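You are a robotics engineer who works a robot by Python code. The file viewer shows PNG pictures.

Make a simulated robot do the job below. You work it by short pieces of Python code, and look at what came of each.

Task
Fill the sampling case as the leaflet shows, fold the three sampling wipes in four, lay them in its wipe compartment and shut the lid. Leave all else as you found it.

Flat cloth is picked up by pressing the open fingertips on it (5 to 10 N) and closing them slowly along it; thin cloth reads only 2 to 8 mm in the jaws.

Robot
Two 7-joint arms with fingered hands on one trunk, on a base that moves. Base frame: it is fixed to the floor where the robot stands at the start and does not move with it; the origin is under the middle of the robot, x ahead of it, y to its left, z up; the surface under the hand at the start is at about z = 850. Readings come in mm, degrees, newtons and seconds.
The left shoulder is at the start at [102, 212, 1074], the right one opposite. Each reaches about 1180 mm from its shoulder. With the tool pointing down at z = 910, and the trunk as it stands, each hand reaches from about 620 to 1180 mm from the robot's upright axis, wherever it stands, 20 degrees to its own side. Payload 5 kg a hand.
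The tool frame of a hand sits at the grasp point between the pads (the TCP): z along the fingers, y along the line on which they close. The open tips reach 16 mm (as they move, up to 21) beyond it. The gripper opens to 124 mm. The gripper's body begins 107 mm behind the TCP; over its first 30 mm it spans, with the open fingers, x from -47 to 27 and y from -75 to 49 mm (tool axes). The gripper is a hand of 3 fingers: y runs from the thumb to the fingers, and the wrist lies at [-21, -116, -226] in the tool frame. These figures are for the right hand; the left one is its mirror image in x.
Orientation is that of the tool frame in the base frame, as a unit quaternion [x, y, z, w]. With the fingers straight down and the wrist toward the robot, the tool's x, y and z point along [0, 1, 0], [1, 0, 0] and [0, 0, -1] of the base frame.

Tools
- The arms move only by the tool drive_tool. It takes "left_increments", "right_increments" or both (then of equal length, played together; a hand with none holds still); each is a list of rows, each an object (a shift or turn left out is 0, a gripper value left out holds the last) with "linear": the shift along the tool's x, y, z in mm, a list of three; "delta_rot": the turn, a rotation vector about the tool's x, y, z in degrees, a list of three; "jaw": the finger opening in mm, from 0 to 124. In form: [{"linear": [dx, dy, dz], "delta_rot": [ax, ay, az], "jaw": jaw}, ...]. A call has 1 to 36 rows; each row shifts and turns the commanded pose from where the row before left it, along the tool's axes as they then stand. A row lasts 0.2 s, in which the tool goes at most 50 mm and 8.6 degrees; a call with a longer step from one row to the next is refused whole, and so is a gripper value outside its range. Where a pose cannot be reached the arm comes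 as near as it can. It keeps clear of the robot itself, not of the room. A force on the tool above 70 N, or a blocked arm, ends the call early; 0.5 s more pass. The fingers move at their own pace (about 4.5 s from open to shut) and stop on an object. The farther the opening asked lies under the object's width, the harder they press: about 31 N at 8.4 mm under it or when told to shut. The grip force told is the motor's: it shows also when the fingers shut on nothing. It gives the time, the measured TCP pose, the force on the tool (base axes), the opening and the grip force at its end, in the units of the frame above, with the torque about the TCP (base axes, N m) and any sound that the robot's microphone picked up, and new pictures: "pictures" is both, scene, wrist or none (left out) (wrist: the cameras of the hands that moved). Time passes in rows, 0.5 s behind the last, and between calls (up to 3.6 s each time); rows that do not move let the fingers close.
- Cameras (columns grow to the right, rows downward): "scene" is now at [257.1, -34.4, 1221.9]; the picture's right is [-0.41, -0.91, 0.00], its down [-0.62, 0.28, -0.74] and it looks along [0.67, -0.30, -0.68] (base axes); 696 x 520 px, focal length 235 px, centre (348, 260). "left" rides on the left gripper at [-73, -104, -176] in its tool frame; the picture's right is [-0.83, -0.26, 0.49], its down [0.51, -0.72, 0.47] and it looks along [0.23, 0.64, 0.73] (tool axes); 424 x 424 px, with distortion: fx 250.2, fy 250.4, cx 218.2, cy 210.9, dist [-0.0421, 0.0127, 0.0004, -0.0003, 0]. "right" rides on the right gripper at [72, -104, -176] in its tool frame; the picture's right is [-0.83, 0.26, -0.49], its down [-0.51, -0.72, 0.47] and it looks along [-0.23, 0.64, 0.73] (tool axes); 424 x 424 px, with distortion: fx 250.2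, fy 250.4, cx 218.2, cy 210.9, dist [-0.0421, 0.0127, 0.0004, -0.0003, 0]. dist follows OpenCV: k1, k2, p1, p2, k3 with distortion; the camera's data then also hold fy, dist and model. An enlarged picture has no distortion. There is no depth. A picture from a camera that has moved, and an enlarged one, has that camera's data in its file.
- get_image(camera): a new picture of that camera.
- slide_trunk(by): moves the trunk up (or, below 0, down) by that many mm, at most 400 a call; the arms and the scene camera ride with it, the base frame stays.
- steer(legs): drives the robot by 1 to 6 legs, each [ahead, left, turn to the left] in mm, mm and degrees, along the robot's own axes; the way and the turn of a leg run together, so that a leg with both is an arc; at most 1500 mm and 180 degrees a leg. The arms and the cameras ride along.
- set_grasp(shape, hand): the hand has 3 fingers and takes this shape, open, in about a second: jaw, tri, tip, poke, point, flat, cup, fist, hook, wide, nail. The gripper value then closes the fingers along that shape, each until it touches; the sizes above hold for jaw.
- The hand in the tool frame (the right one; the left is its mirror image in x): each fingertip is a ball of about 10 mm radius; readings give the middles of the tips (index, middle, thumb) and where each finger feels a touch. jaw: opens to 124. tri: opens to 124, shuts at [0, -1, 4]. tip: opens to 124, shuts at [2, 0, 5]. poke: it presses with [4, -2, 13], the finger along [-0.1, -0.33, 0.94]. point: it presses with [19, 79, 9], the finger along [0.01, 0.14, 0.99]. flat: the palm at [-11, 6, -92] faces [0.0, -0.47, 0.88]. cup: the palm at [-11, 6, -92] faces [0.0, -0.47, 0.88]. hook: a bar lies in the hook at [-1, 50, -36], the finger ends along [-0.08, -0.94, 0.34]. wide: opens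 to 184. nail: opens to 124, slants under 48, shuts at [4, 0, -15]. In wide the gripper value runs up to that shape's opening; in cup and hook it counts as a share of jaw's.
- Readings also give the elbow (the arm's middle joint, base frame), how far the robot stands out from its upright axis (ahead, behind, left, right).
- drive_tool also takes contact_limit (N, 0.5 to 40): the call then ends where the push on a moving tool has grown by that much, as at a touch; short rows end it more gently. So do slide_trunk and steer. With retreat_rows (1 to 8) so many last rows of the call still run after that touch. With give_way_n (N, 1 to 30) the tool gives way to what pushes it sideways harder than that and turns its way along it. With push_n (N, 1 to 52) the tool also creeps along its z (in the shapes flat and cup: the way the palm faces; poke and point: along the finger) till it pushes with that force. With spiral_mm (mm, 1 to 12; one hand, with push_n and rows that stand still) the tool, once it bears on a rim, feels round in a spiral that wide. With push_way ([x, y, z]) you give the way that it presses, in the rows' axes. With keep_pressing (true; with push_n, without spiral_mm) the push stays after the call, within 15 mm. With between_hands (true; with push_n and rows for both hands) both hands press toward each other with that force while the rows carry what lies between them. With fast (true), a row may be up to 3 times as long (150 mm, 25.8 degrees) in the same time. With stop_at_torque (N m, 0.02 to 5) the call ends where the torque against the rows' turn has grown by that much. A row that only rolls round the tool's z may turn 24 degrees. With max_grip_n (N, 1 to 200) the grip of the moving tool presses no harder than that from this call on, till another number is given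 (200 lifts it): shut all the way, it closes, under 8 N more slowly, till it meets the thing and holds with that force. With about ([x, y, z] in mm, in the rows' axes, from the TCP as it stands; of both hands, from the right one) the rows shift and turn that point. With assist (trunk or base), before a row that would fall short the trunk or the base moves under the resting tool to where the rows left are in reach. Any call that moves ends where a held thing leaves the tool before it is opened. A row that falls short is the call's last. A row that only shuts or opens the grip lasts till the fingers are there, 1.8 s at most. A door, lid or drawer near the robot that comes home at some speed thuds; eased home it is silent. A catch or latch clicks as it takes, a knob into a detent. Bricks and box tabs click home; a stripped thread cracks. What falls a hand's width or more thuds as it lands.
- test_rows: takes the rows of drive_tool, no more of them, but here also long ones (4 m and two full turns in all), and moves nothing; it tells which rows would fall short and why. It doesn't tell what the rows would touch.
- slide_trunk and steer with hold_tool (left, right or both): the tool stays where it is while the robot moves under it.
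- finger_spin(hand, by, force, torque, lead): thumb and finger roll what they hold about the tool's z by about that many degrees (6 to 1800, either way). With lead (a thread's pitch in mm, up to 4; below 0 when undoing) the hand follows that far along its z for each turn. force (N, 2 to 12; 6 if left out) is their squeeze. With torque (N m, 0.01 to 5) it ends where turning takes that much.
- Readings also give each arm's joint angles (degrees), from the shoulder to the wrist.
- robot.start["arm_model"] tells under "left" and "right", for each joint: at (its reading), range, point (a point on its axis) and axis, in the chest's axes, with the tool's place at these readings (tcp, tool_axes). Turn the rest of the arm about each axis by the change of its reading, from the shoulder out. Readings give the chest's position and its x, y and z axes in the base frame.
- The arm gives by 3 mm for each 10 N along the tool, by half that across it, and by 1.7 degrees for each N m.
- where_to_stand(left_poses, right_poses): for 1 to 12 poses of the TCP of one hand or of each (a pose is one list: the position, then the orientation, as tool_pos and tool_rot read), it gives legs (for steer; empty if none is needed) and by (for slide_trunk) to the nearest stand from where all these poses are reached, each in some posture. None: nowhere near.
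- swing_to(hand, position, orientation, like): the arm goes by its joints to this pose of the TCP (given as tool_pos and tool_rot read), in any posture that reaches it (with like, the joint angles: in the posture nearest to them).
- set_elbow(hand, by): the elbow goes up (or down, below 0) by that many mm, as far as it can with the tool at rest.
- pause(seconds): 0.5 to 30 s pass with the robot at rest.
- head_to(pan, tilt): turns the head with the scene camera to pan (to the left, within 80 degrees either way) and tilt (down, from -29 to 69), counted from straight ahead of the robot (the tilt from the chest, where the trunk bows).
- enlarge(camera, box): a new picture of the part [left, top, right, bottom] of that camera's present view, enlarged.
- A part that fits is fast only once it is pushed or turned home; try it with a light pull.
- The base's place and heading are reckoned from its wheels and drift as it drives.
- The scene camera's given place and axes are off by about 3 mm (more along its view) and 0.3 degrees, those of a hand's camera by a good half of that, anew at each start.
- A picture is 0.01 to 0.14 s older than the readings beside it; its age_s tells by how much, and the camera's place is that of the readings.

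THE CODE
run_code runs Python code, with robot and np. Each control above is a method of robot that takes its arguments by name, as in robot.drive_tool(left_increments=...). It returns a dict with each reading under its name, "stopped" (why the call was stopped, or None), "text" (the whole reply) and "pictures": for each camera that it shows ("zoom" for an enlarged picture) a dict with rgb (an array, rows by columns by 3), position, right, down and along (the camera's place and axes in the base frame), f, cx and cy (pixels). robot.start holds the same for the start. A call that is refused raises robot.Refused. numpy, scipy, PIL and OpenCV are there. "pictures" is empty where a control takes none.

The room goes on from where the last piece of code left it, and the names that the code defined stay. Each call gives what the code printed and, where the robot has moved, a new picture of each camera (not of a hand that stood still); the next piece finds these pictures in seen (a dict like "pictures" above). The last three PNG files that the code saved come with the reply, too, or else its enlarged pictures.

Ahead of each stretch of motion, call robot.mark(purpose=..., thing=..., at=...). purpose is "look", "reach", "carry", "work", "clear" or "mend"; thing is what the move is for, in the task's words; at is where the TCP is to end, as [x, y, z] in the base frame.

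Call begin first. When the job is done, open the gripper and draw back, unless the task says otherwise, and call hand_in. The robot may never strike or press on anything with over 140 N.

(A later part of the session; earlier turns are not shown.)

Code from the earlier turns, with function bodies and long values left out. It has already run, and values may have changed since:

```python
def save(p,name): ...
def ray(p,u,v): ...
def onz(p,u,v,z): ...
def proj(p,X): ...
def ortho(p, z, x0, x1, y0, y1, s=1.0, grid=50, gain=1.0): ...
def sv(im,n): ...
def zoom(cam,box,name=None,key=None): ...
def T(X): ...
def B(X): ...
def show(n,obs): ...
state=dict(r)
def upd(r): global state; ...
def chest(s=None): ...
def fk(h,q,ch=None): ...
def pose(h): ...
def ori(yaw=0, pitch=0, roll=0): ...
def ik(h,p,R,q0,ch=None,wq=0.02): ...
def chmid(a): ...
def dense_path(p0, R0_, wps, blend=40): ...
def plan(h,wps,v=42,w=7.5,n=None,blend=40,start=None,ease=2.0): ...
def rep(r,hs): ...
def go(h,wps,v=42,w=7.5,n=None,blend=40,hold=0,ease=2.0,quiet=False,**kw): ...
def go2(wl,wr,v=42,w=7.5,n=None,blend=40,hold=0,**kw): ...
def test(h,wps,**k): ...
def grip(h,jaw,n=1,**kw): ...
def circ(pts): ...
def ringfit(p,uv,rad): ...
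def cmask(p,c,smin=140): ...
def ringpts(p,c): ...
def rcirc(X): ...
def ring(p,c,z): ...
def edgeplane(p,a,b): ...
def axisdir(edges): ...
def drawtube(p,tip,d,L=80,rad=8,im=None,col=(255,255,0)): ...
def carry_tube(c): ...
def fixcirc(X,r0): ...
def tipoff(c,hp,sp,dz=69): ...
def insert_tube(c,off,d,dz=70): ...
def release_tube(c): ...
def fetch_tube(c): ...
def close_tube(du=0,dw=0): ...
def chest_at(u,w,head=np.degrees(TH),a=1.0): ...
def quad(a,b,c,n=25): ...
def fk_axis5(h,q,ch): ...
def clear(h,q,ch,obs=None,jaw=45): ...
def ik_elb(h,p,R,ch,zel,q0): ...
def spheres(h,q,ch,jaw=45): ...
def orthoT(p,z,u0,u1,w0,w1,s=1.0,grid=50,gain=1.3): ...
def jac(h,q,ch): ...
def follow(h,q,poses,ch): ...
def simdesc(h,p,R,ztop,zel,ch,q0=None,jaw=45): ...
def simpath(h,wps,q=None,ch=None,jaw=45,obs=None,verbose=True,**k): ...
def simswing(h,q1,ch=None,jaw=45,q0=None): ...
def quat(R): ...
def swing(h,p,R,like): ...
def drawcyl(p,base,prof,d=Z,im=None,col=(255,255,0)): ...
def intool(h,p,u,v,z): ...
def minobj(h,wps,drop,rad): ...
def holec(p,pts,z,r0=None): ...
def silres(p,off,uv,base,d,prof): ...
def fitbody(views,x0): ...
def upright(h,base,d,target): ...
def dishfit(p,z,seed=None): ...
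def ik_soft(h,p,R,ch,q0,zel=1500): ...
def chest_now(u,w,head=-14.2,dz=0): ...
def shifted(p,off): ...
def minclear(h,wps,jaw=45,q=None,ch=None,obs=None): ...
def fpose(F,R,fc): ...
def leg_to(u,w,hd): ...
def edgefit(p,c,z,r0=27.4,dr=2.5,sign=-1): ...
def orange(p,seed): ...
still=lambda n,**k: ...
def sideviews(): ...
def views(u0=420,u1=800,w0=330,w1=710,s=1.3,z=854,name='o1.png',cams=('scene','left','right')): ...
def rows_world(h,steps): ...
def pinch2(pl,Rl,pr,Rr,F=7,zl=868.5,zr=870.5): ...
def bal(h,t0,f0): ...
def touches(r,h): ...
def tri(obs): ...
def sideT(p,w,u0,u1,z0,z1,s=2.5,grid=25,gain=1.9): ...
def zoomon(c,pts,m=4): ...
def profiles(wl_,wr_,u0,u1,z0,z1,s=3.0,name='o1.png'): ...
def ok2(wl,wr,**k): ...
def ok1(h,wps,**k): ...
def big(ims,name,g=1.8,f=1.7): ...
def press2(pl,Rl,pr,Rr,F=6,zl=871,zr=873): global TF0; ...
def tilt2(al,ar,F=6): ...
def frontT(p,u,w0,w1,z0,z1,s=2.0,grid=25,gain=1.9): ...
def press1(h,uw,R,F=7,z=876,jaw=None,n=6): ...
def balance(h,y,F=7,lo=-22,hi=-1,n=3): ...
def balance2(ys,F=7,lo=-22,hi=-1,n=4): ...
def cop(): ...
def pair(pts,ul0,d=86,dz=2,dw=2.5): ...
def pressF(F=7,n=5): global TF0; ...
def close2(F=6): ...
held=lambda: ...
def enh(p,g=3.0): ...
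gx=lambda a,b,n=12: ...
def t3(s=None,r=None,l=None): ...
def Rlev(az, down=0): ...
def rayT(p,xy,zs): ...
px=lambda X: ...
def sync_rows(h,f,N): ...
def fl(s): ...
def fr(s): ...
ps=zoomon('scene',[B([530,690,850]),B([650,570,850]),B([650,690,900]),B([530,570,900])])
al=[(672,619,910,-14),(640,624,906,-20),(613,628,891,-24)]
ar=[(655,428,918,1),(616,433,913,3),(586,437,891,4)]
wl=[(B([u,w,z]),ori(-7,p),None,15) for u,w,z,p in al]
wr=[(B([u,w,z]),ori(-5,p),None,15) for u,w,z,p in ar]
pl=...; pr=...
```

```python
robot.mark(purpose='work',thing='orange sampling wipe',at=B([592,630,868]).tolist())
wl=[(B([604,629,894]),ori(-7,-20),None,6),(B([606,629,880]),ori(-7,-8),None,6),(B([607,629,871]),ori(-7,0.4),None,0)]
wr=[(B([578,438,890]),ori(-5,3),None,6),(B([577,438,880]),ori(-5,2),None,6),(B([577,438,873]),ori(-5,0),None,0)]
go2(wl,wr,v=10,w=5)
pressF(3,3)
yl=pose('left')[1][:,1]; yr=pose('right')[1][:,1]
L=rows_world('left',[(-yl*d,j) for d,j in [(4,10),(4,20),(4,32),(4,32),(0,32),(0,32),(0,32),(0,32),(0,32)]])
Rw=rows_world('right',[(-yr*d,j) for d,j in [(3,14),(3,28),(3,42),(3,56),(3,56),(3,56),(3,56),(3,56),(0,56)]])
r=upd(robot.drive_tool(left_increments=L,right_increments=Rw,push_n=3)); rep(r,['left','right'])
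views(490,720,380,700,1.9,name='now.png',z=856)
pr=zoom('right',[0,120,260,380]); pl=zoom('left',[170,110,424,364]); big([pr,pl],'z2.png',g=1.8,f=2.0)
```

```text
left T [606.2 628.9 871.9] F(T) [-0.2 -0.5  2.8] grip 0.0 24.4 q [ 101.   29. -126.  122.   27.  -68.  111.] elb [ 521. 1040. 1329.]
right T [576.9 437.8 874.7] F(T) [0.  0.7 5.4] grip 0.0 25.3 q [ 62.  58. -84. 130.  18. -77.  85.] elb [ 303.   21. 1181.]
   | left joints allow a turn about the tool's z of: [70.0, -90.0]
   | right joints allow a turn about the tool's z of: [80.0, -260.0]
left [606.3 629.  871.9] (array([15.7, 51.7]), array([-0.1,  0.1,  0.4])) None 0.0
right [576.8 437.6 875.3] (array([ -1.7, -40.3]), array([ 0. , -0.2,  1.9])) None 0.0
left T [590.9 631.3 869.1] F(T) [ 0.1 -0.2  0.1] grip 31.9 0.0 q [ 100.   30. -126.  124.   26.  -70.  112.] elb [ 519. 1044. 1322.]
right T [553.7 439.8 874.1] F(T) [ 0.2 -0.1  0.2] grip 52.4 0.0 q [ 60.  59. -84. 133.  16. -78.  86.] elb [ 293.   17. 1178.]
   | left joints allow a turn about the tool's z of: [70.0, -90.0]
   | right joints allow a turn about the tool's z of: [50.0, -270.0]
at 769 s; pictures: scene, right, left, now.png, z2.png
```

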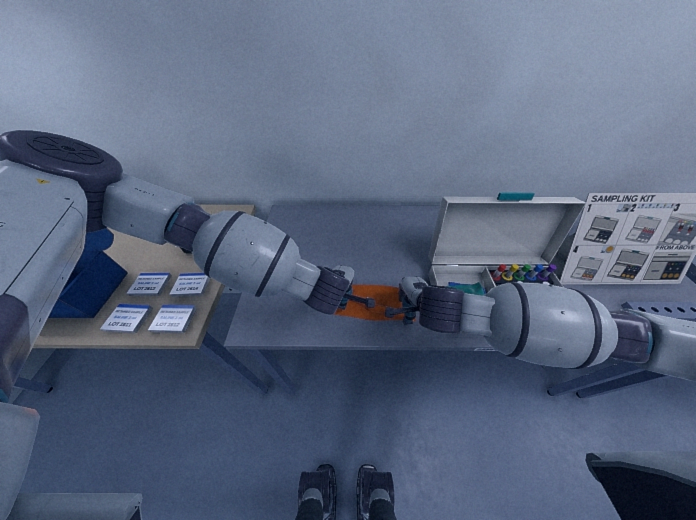

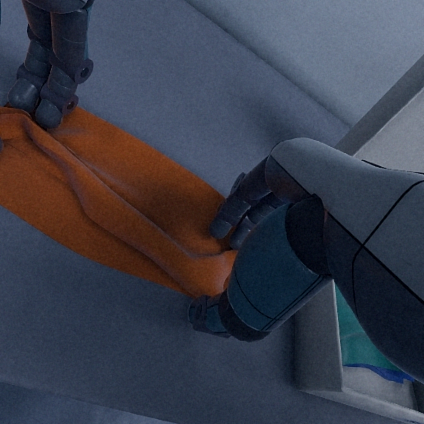

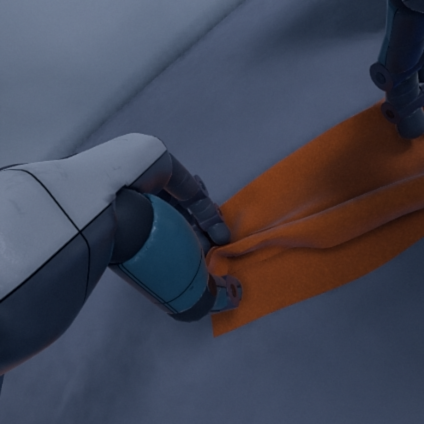

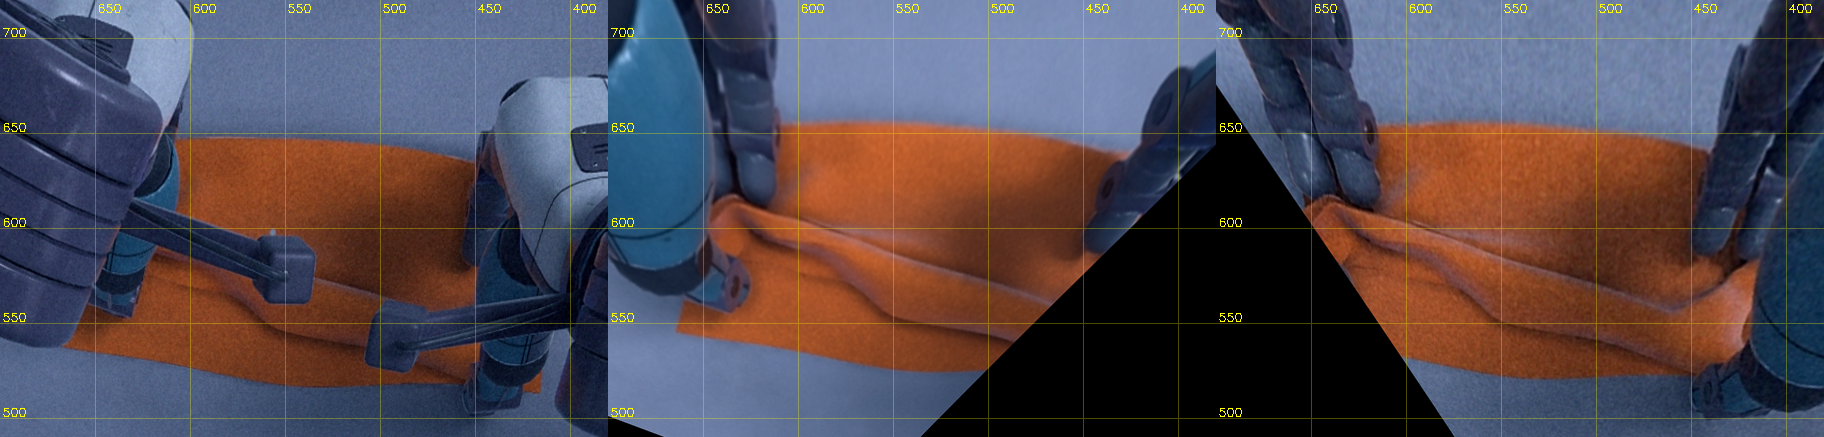

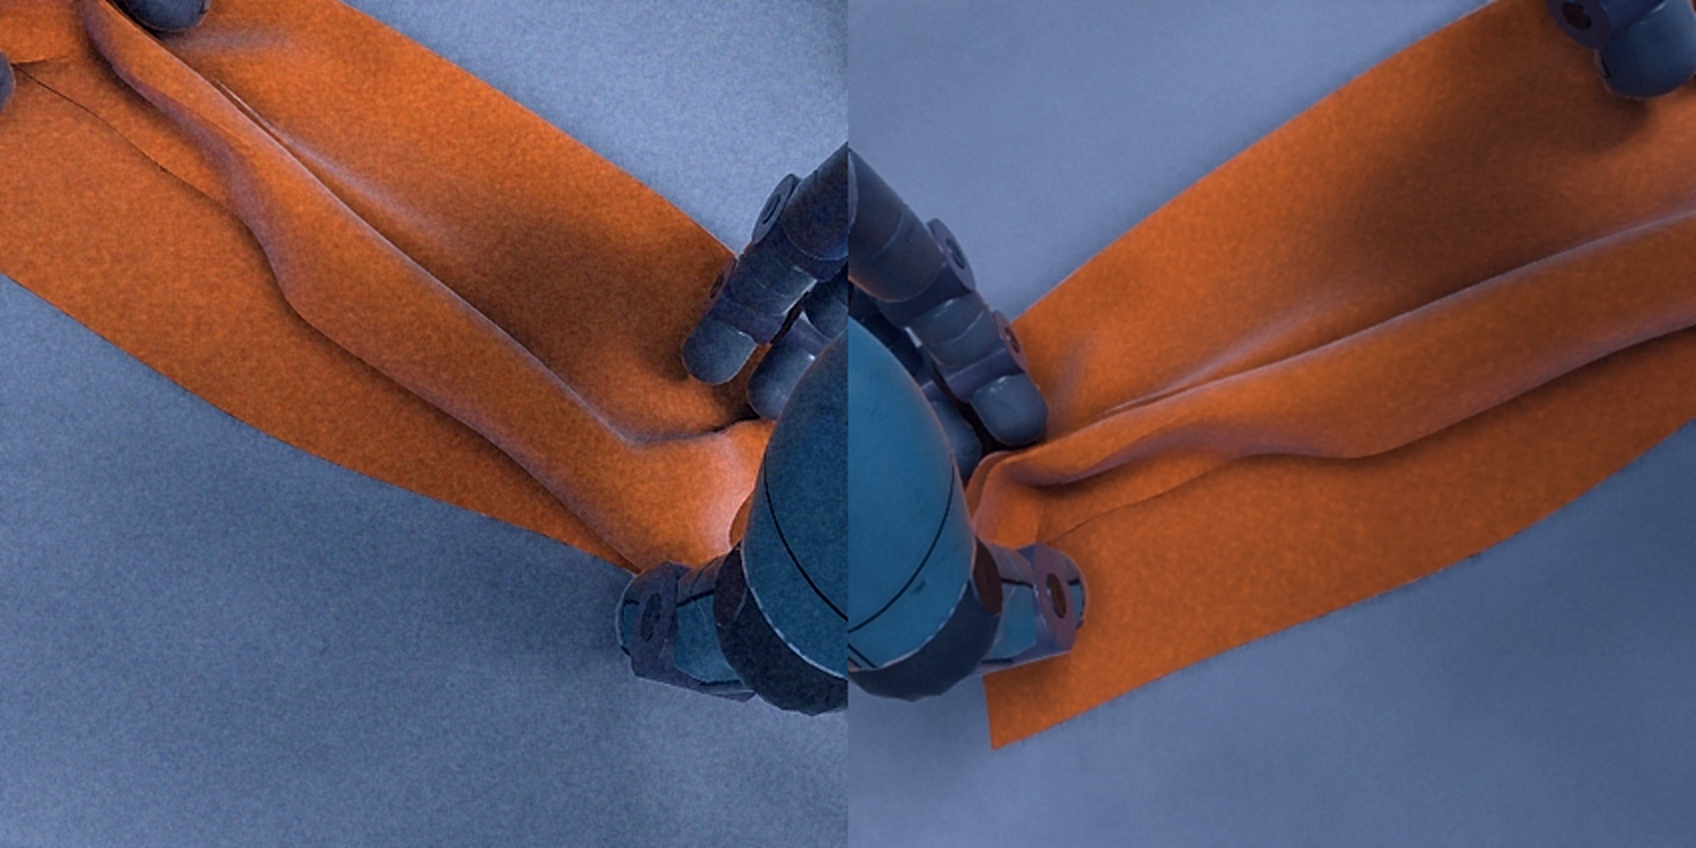

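```python
ps=zoomon('scene',[B([510,680,850]),B([660,390,850]),B([660,680,880]),B([510,390,880])]); sv(enh(ps),'z1.png')
pr=zoom('right',[0,90,120,210]); pl=zoom('left',[185,220,305,340]); pr2=zoom('right',[150,200,290,340]); big([pr,pl,pr2],'z2.png',g=1.8,f=1.5)
```

```text
at 769 s; pictures: z1.png, z2.png
```

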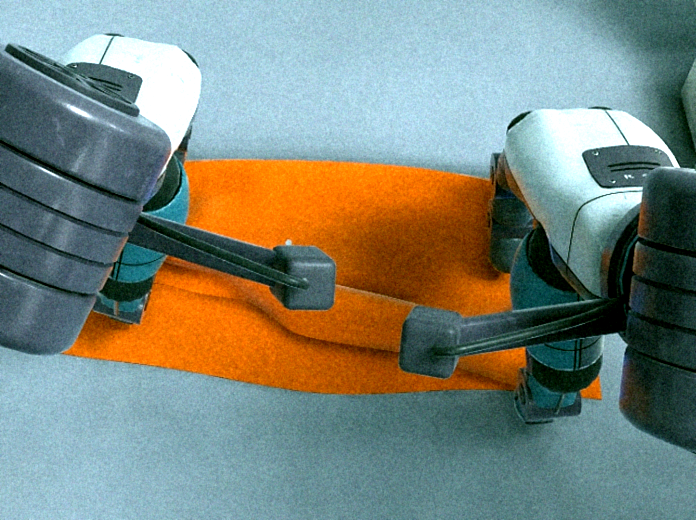

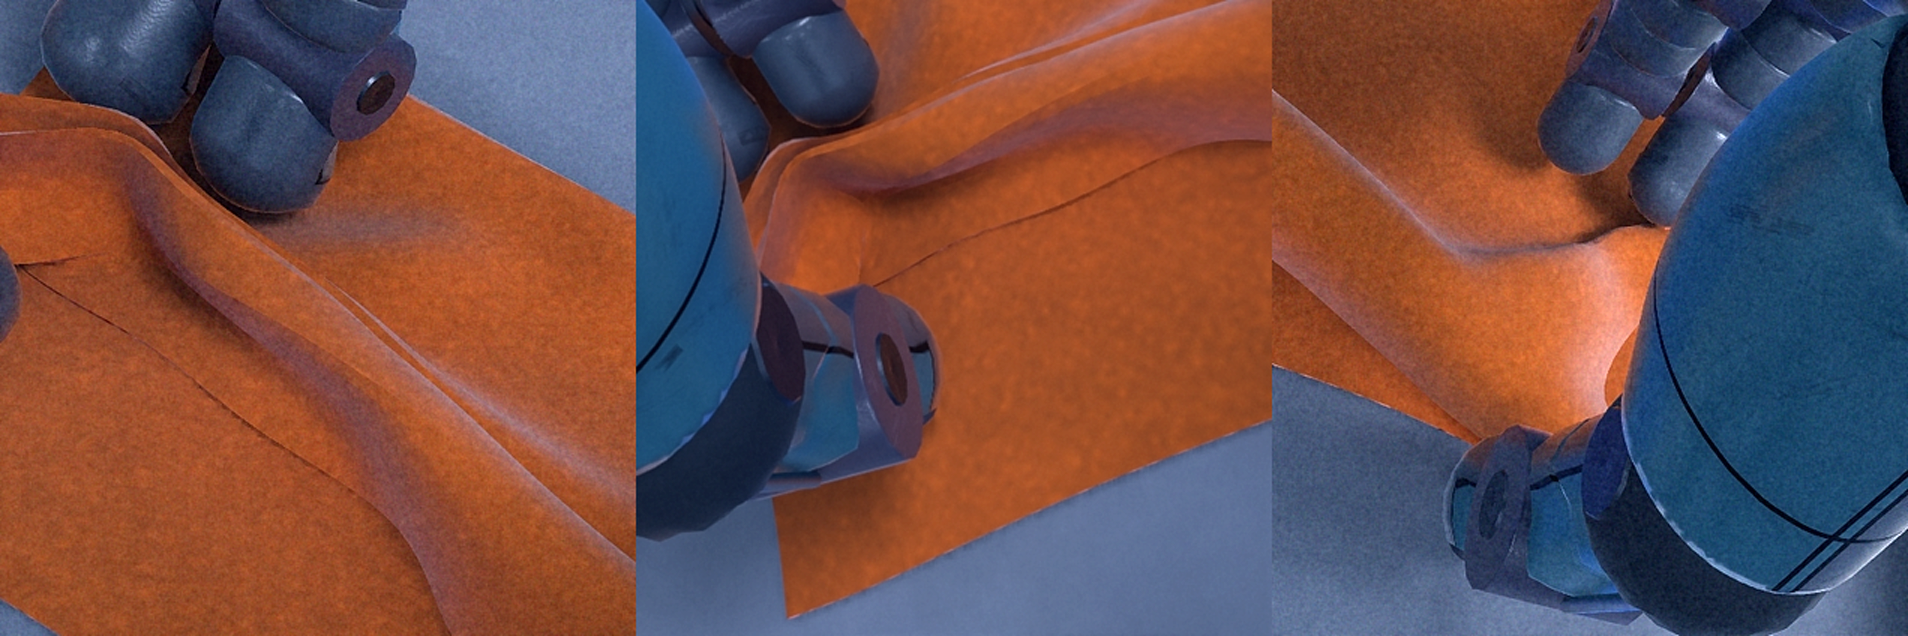

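```python
robot.mark(purpose='mend',thing='orange sampling wipe',at=B([617,619,868]).tolist())
wl=[(B([591,630,890]),ori(-7,0.3),None,8),(B([617,620,890]),ori(-7,0.3),None,8),(B([618,619,874]),ori(-7,0.3),None,0)]
wr=[(B([535,441,886]),ori(-5,0),None,10),(B([522,442,905]),ori(-5,0),None,10),(B([535,430,935]),ori(10,0),None,0)]
if ok2(wl,wr,v=14):
    go2(wl,wr,v=14,hold=1)
    views(490,720,380,700,1.9,name='now.png',z=854)
    pr=zoom('right',[0,120,300,420]); pl=zoom('left',[170,130,424,384]); big([pr,pl],'z2.png',g=1.8,f=2.0)
```

```text
left T [617.7 618.7 873.4] F(T) [-0.2  0.   0.4] grip 31.9 0.1 q [ 101.   28. -125.  120.   28.  -68.  110.] elb [ 525. 1032. 1328.]
right T [535.5 429.6 935.4] F(T) [-0.  -0.3  0.5] grip 52.4 0.1 q [ 66.  67. -83. 139.  26. -68.  71.] elb [ 262.  -17. 1233.]
   | left joints allow a turn about the tool's z of: [70.0, -90.0]
   | right joints allow a turn about the tool's z of: [90.0, -250.0]
at 771 s; pictures: scene, right, left, now.png, z2.png
```

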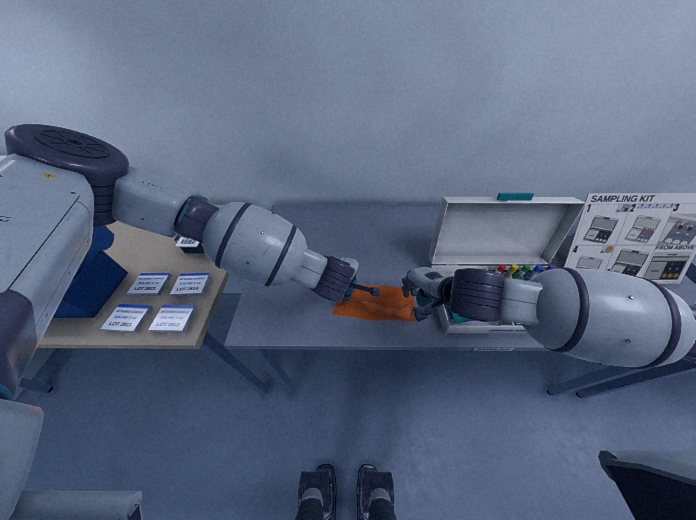

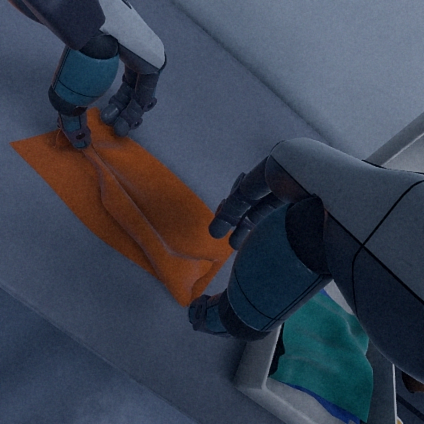

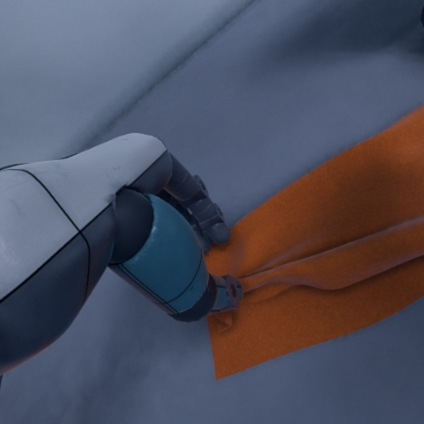

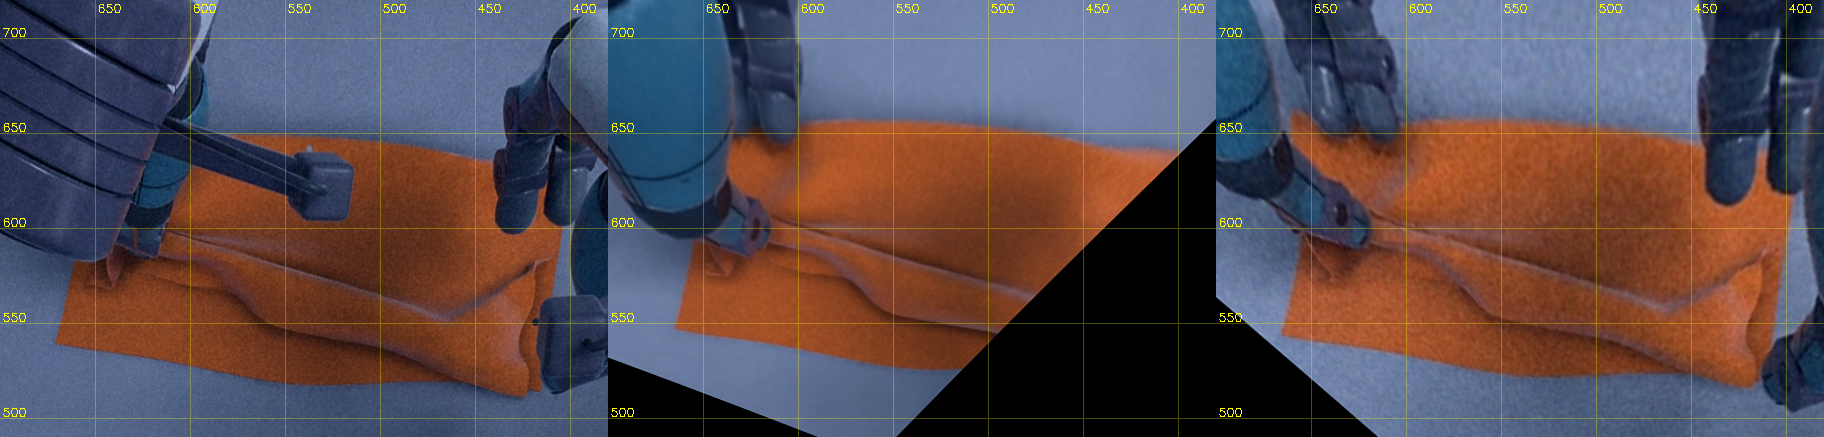

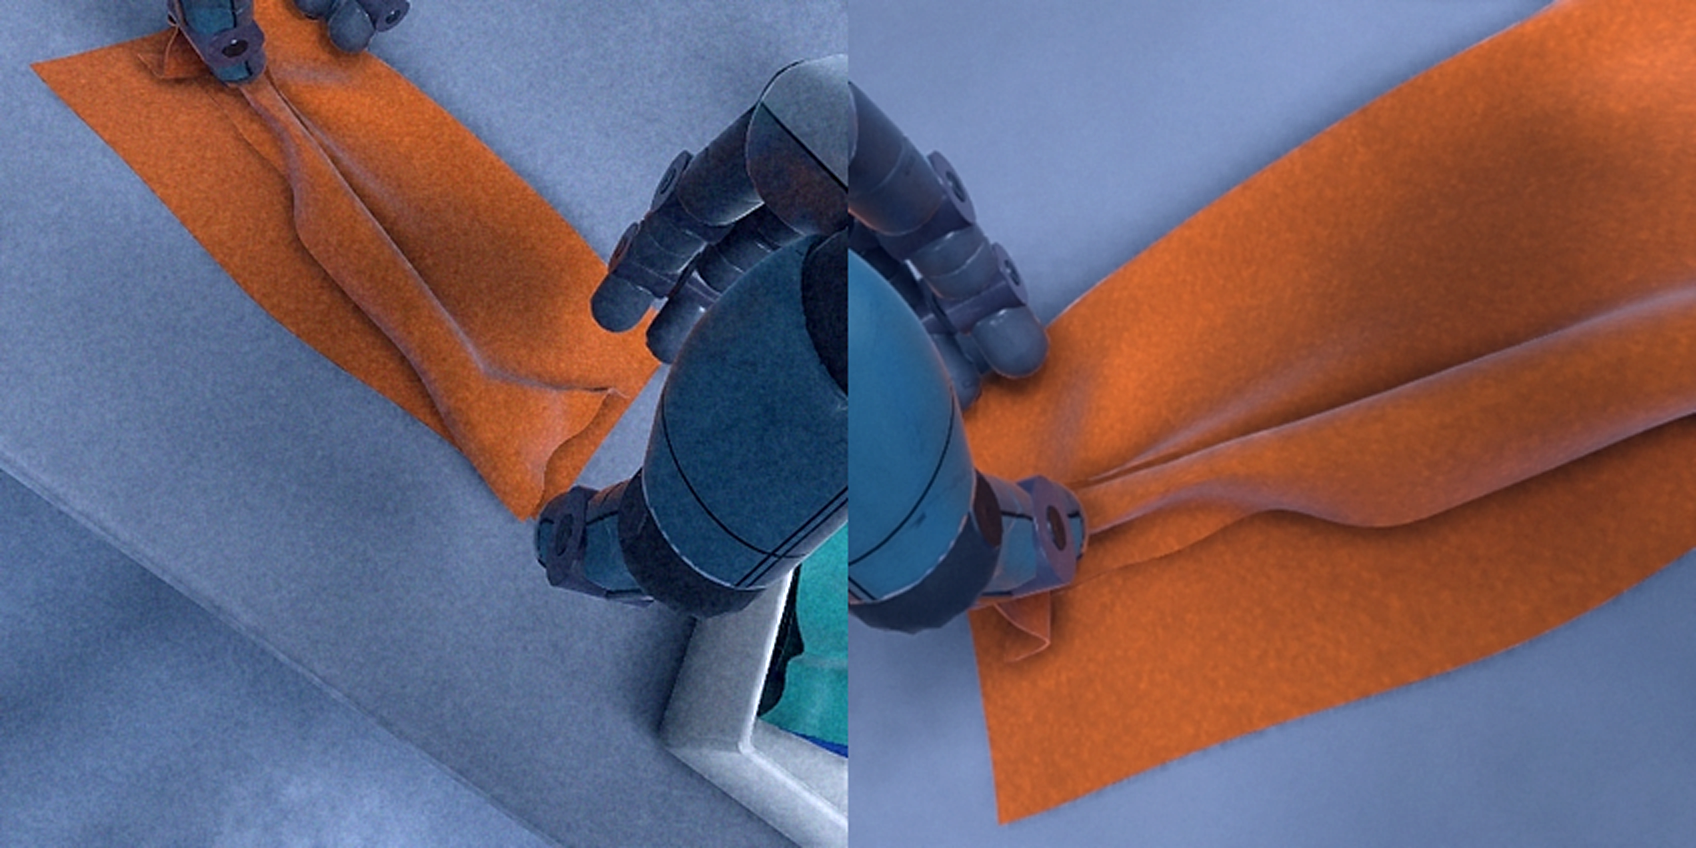

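```python
robot.mark(purpose='mend',thing='orange sampling wipe',at=B([597,622,867]).tolist())
TF0['left']=(np.array(state['left_torque']),np.array(state['left_wrist_force']))
yl=pose('left')[1][:,1]
r=upd(robot.drive_tool(left_increments=rows_world('left',[(-yl*3,None)])+still(6),push_n=4))
print(T(pose('left')[0]),bal('left',*TF0['left']),state['left_fingertips'])
L=rows_world('left',[(-yl*2.5,32+5*(i+1)) for i in range(8)]+[(0*yl,72)]*2)
r=upd(robot.drive_tool(left_increments=L,push_n=4)); rep(r,['left']); print(bal('left',*TF0['left']),state['left_fingertips'])
views(490,720,380,700,1.9,name='now.png',z=854)
pr=zoom('right',[0,120,300,420]); pl=zoom('left',[170,130,424,384]); big([pr,pl],'z2.png',g=1.8,f=2.0)
```

```text
[614.6 619.5 867. ] (array([-9.7, -4.4]), array([-0.3, -0.1, -0.9])) [[-7.5, 25.1, 5.2], [15.5, 26.0, 4.7], [0.1, -27.7, 4.1]]
left T [594.4 621.7 864.9] F(T) [-0.4  0.1  4. ] grip 74.1 0.0 q [  99.   29. -125.  122.   26.  -70.  111.] elb [ 521. 1037. 1315.]
   | left_mean force: [0.22, -0.34, 3.96]
   | left_touch: [-, [10.4, 44.0, 16.7], -]
   | right_mean force: [-0.18, -0.17, 0.29]
   | left joints allow a turn about the tool's z of: [70.0, -90.0]
(array([  0.8, -35.1]), array([ 0. , -0.2, -3.6])) [[-9.9, 45.8, 5.3], [16.2, 45.6, 4.6], [-0.2, -50.4, 3.5]]
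at 775 s; pictures: scene, left, now.png, z2.png
```

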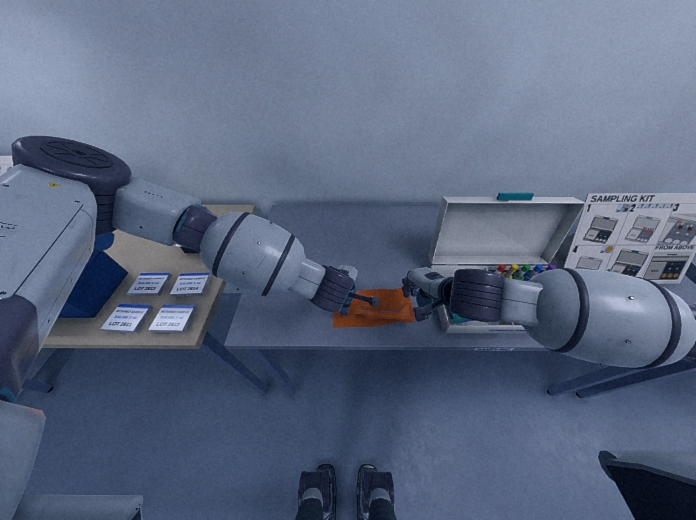

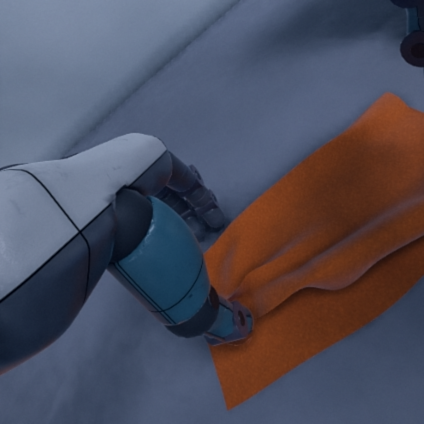

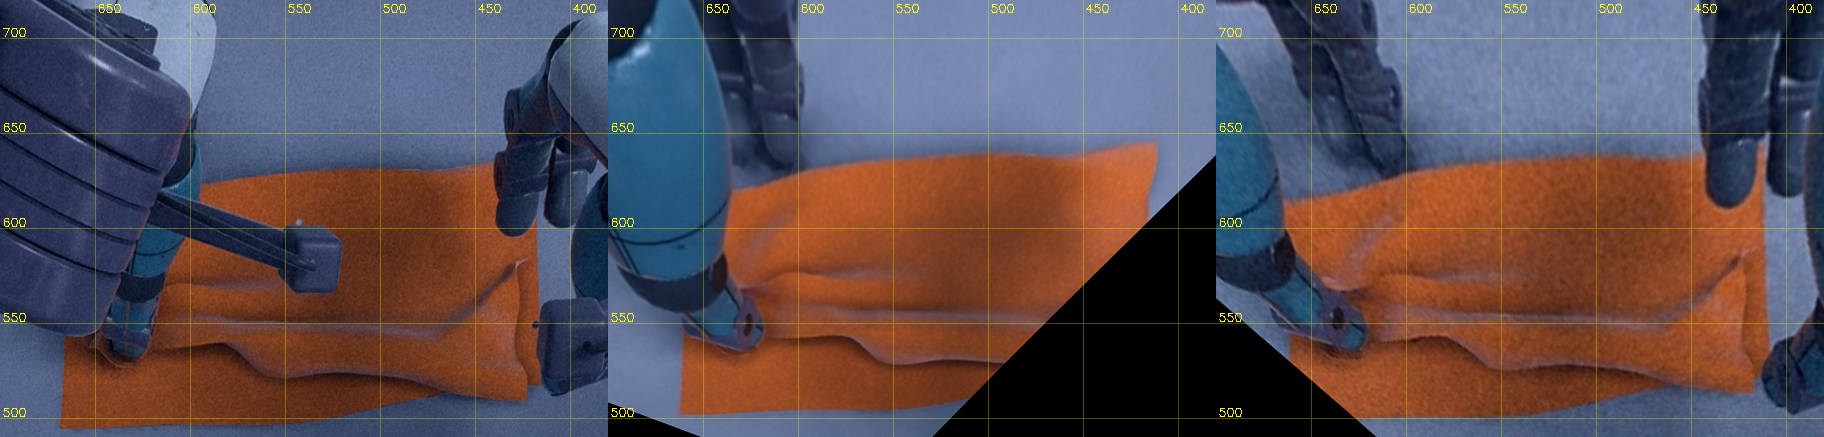

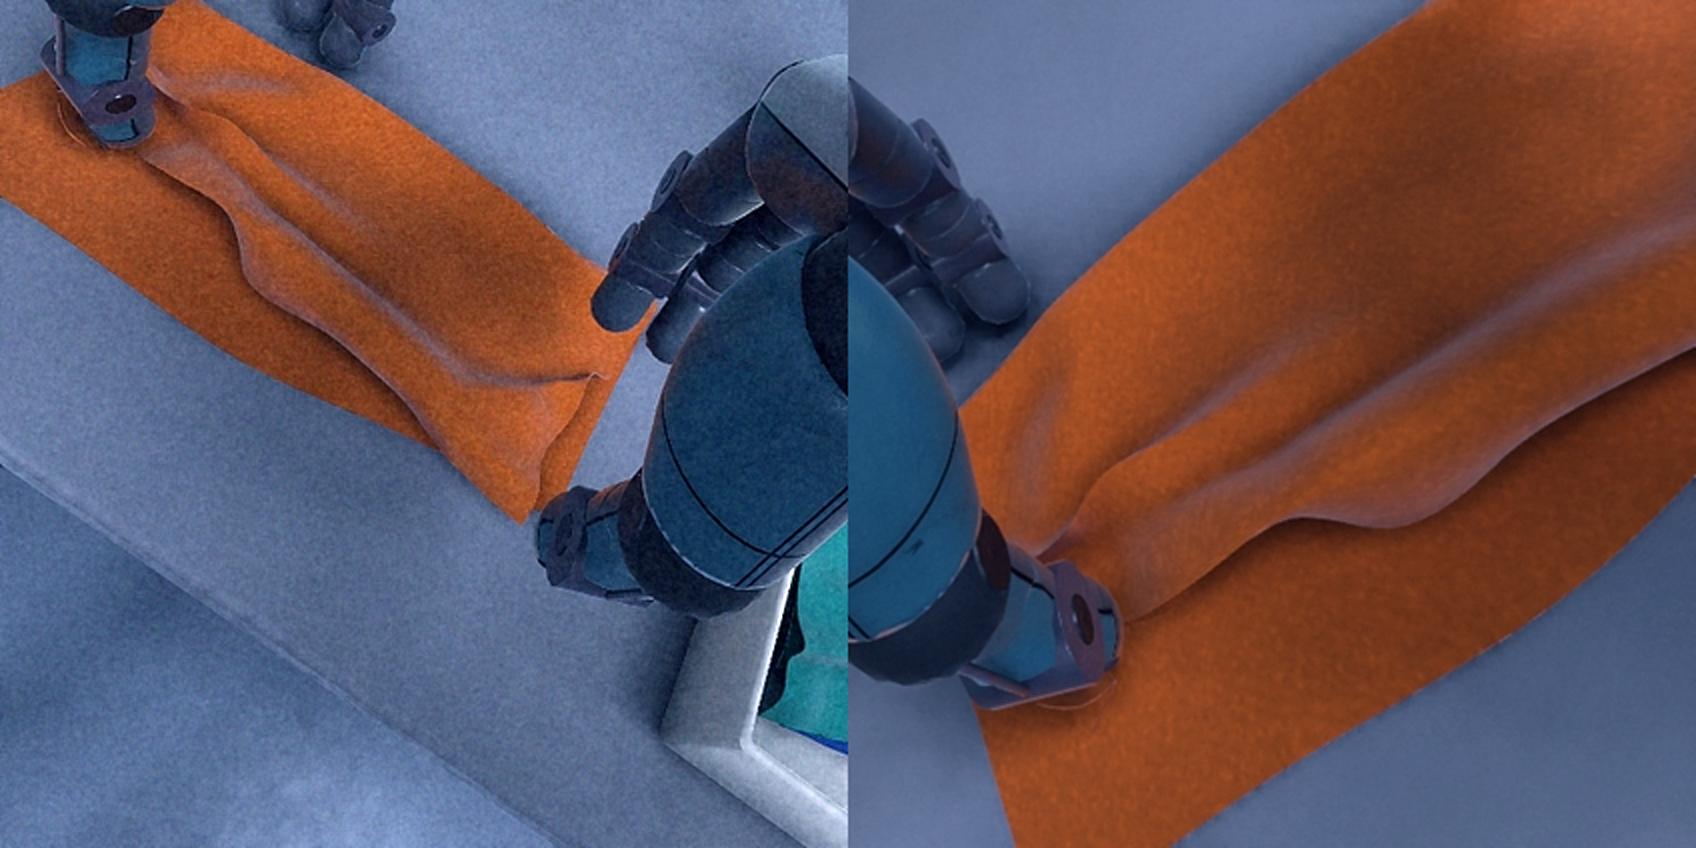

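```python
robot.mark(purpose='mend',thing='orange sampling wipe',at=B([572,628,867]).tolist())
go('left',[(B([592,622,884]),ori(-5,0),None,6),(B([576,627,886]),ori(0,-0.9),27,0)],v=12,hold=7,quiet=True)
go('left',[(B([575,627,870]),ori(0,-0.9),None,0)],v=12,hold=1)
TF0['left']=(np.array(state['left_torque']),np.array(state['left_wrist_force']))
r=upd(robot.drive_tool(left_increments=still(7),push_n=7))
print(T(pose('left')[0]),bal('left',*TF0['left']),state['left_fingertips'],r.get('left_touch'))
pr=zoom('right',[0,110,150,260]); pl=zoom('left',[170,190,330,350]); big([pr,pl],'z2.png',g=1.8,f=2.0)
```

```text
left T [574.7 627.7 870.5] F(T) [-0.1  0.1  0.2] grip 26.6 0.0 q [  98.   29. -123.  125.   28.  -77.  116.] elb [ 520. 1037. 1304.]
   | left joints allow a turn about the tool's z of: [80.0, -80.0]
[574.4 627.2 864.9] (array([11.4, -0.7]), array([-0.2,  0.2, -3.8])) [[-7.8, 21.6, 3.5], [14.9, 21.5, 3.8], [-1.2, -19.8, 2.7]] None
at 781 s; pictures: scene, left, z2.png
```

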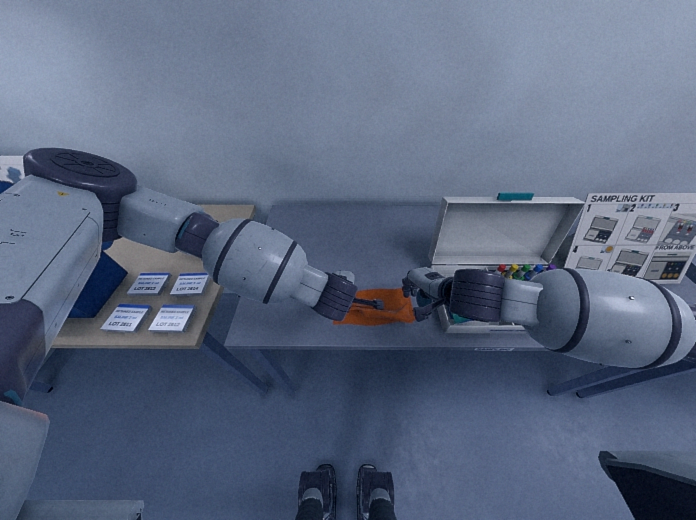

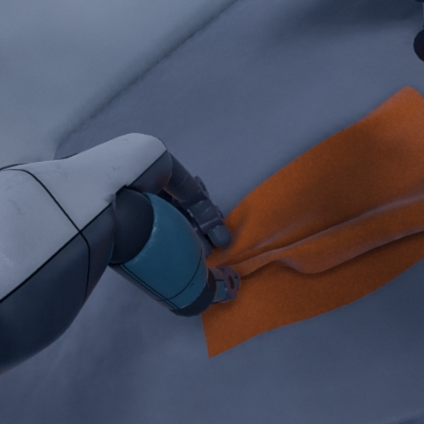

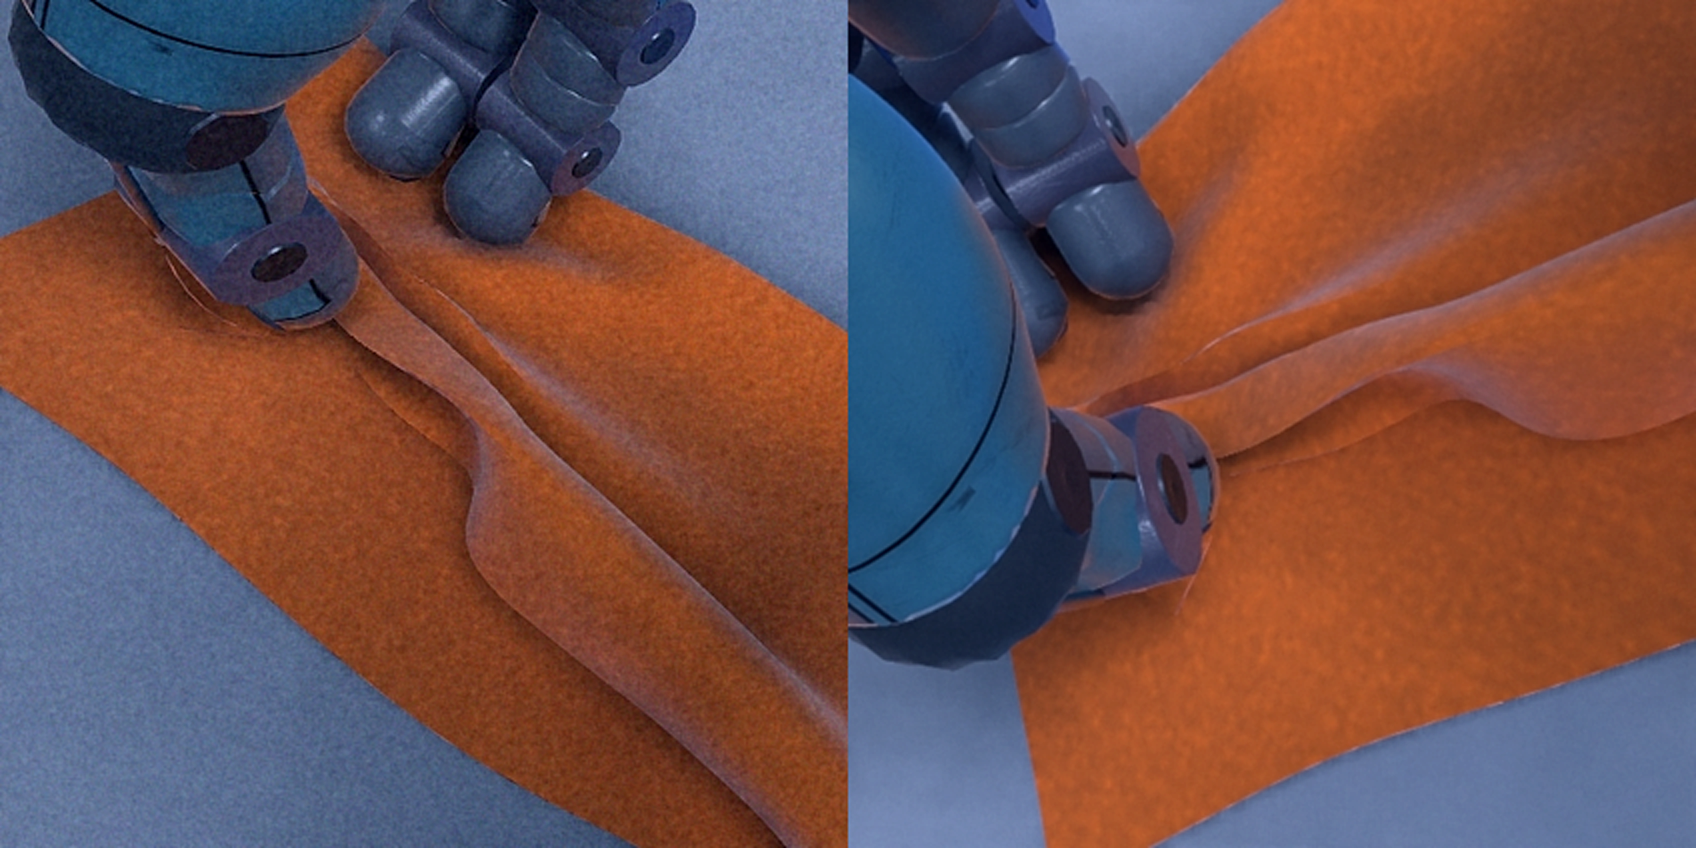

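```python
yl=pose('left')[1][:,1]
L=rows_world('left',[(-yl*2.4,27+5*(i+1)) for i in range(7)]+[(0*yl,62)]*2)
L[0]['delta_rot']=[0.5,0,0]
r=upd(robot.drive_tool(left_increments=L,push_n=7)); rep(r,['left']); print(bal('left',*TF0['left']),state['left_fingertips'])
views(470,700,380,700,1.9,name='now.png',z=854)
pr=zoom('right',[0,120,300,420]); pl=zoom('left',[170,130,424,384]); big([pr,pl],'z2.png',g=1.8,f=2.0)
```

```text
left T [559.1 626.9 865.9] F(T) [0.8 0.  4.6] grip 61.6 18.7 q [  96.   29. -123.  126.   28.  -78.  116.] elb [ 519. 1036. 1295.]
   | left_mean force: [-0.59, -0.15, 4.66]
   | right_mean force: [-0.09, -0.12, -0.01]
   | left joints allow a turn about the tool's z of: [80.0, -70.0]
(array([-1.5, 37. ]), array([-0.1,  0.9, -4.4])) [[-7.9, 43.3, 5.0], [16.5, 44.3, 3.6], [0.3, -33.1, 3.4]]
at 784 s; pictures: scene, left, now.png, z2.png
```

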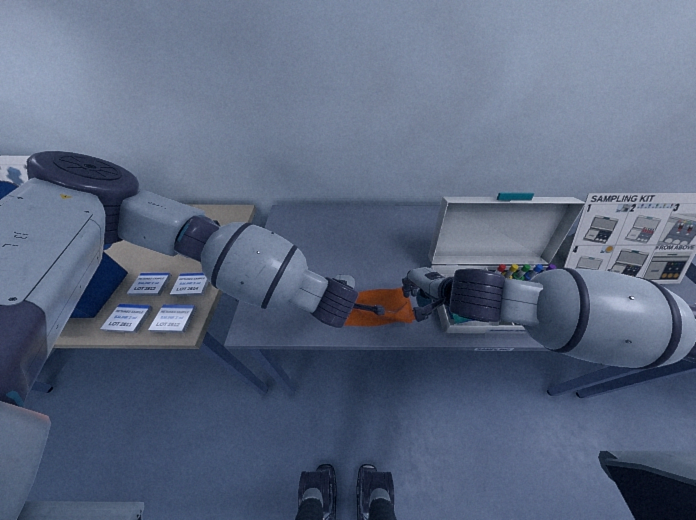

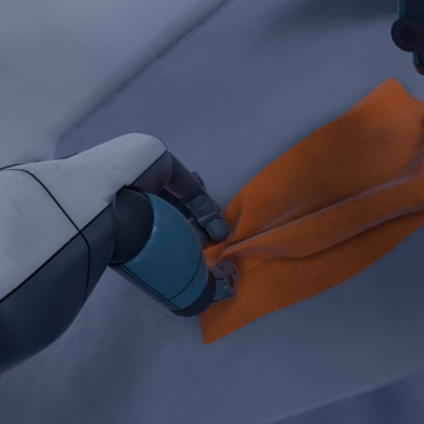

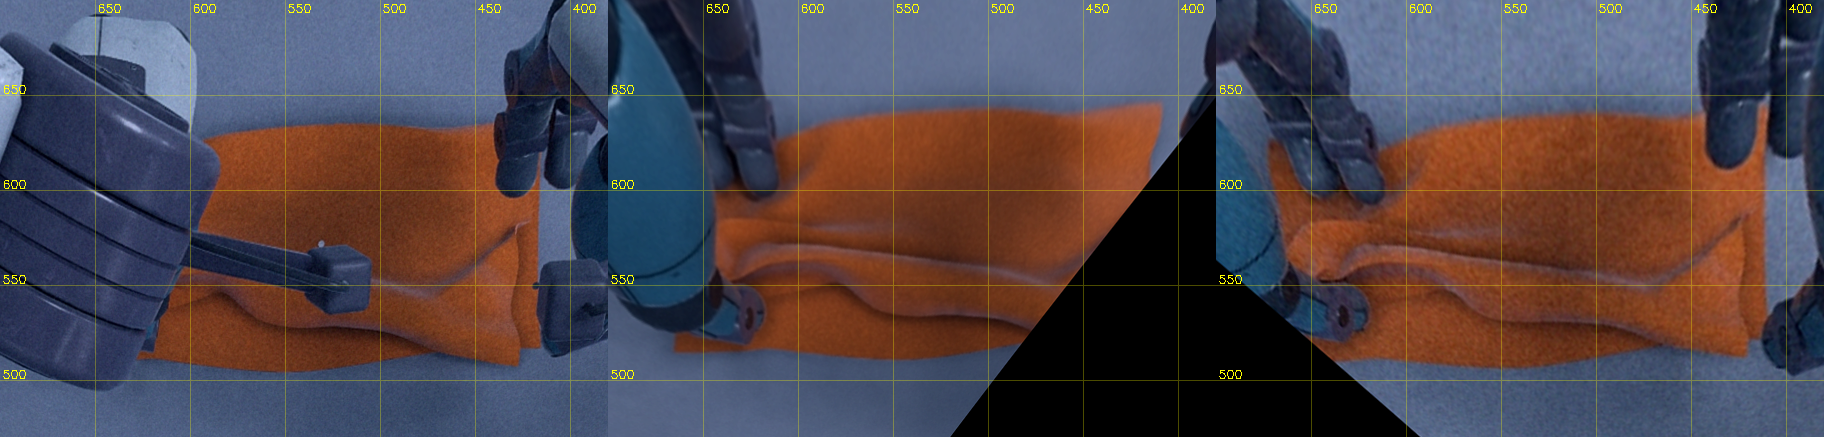

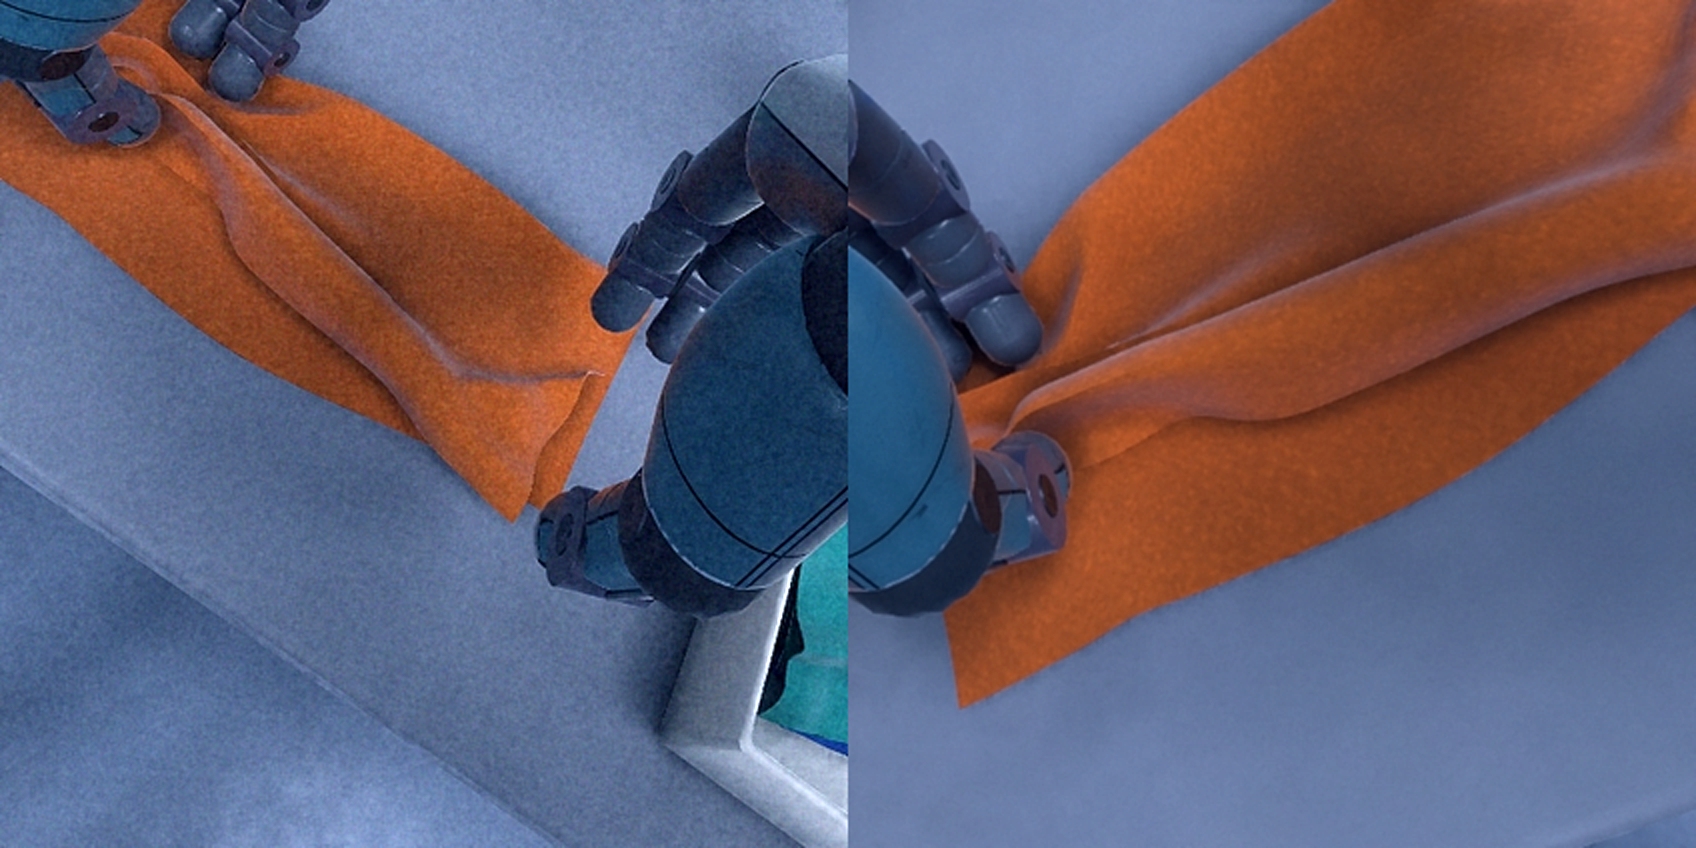

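```python
robot.mark(purpose='reach',thing='orange sampling wipe',at=B([624,537,868]).tolist())
wl=[(B([561,627,920]),ori(-2,0),None,22),(B([603,595,938]),ori(-58,0),44,30),(B([624,541,925]),ori(-90,0.1),None,0)]
wr=[(B([534,445,945]),ori(30,0),44,22),(B([536,480,942]),ori(66,0),None,30),(B([540,536,927]),ori(90,0.1),None,0)]
if ok2(wl,wr,v=36):
    r=go2(wl,wr,v=36,hold=1)
    views(480,680,380,700,1.9,name='now.png',z=855)
    pr=zoom('right',[80,170,330,420]); pl=zoom('left',[170,170,424,424]); big([pr,pl],'z2.png',g=1.8,f=2.0)
```

```text
left T [622.5 542.4 922.1] F(T) [ 0.1 -0.2 -0.2] grip 43.6 0.1 q [ 123.   12. -147.  104.   14.   10.   79.] elb [ 541.  909. 1497.]
right T [539.4 536.4 927.6] F(T) [-0.4 -0.   0.5] grip 43.1 0.1 q [ 81.  56. -93. 121.  89. -45. -32.] elb [ 363.   36. 1250.]
   | left joints allow a turn about the tool's z of: [150.0, -90.0]
   | right joints allow a turn about the tool's z of: [120.0, -80.0]
at 788 s; pictures: scene, right, left, now.png, z2.png
```

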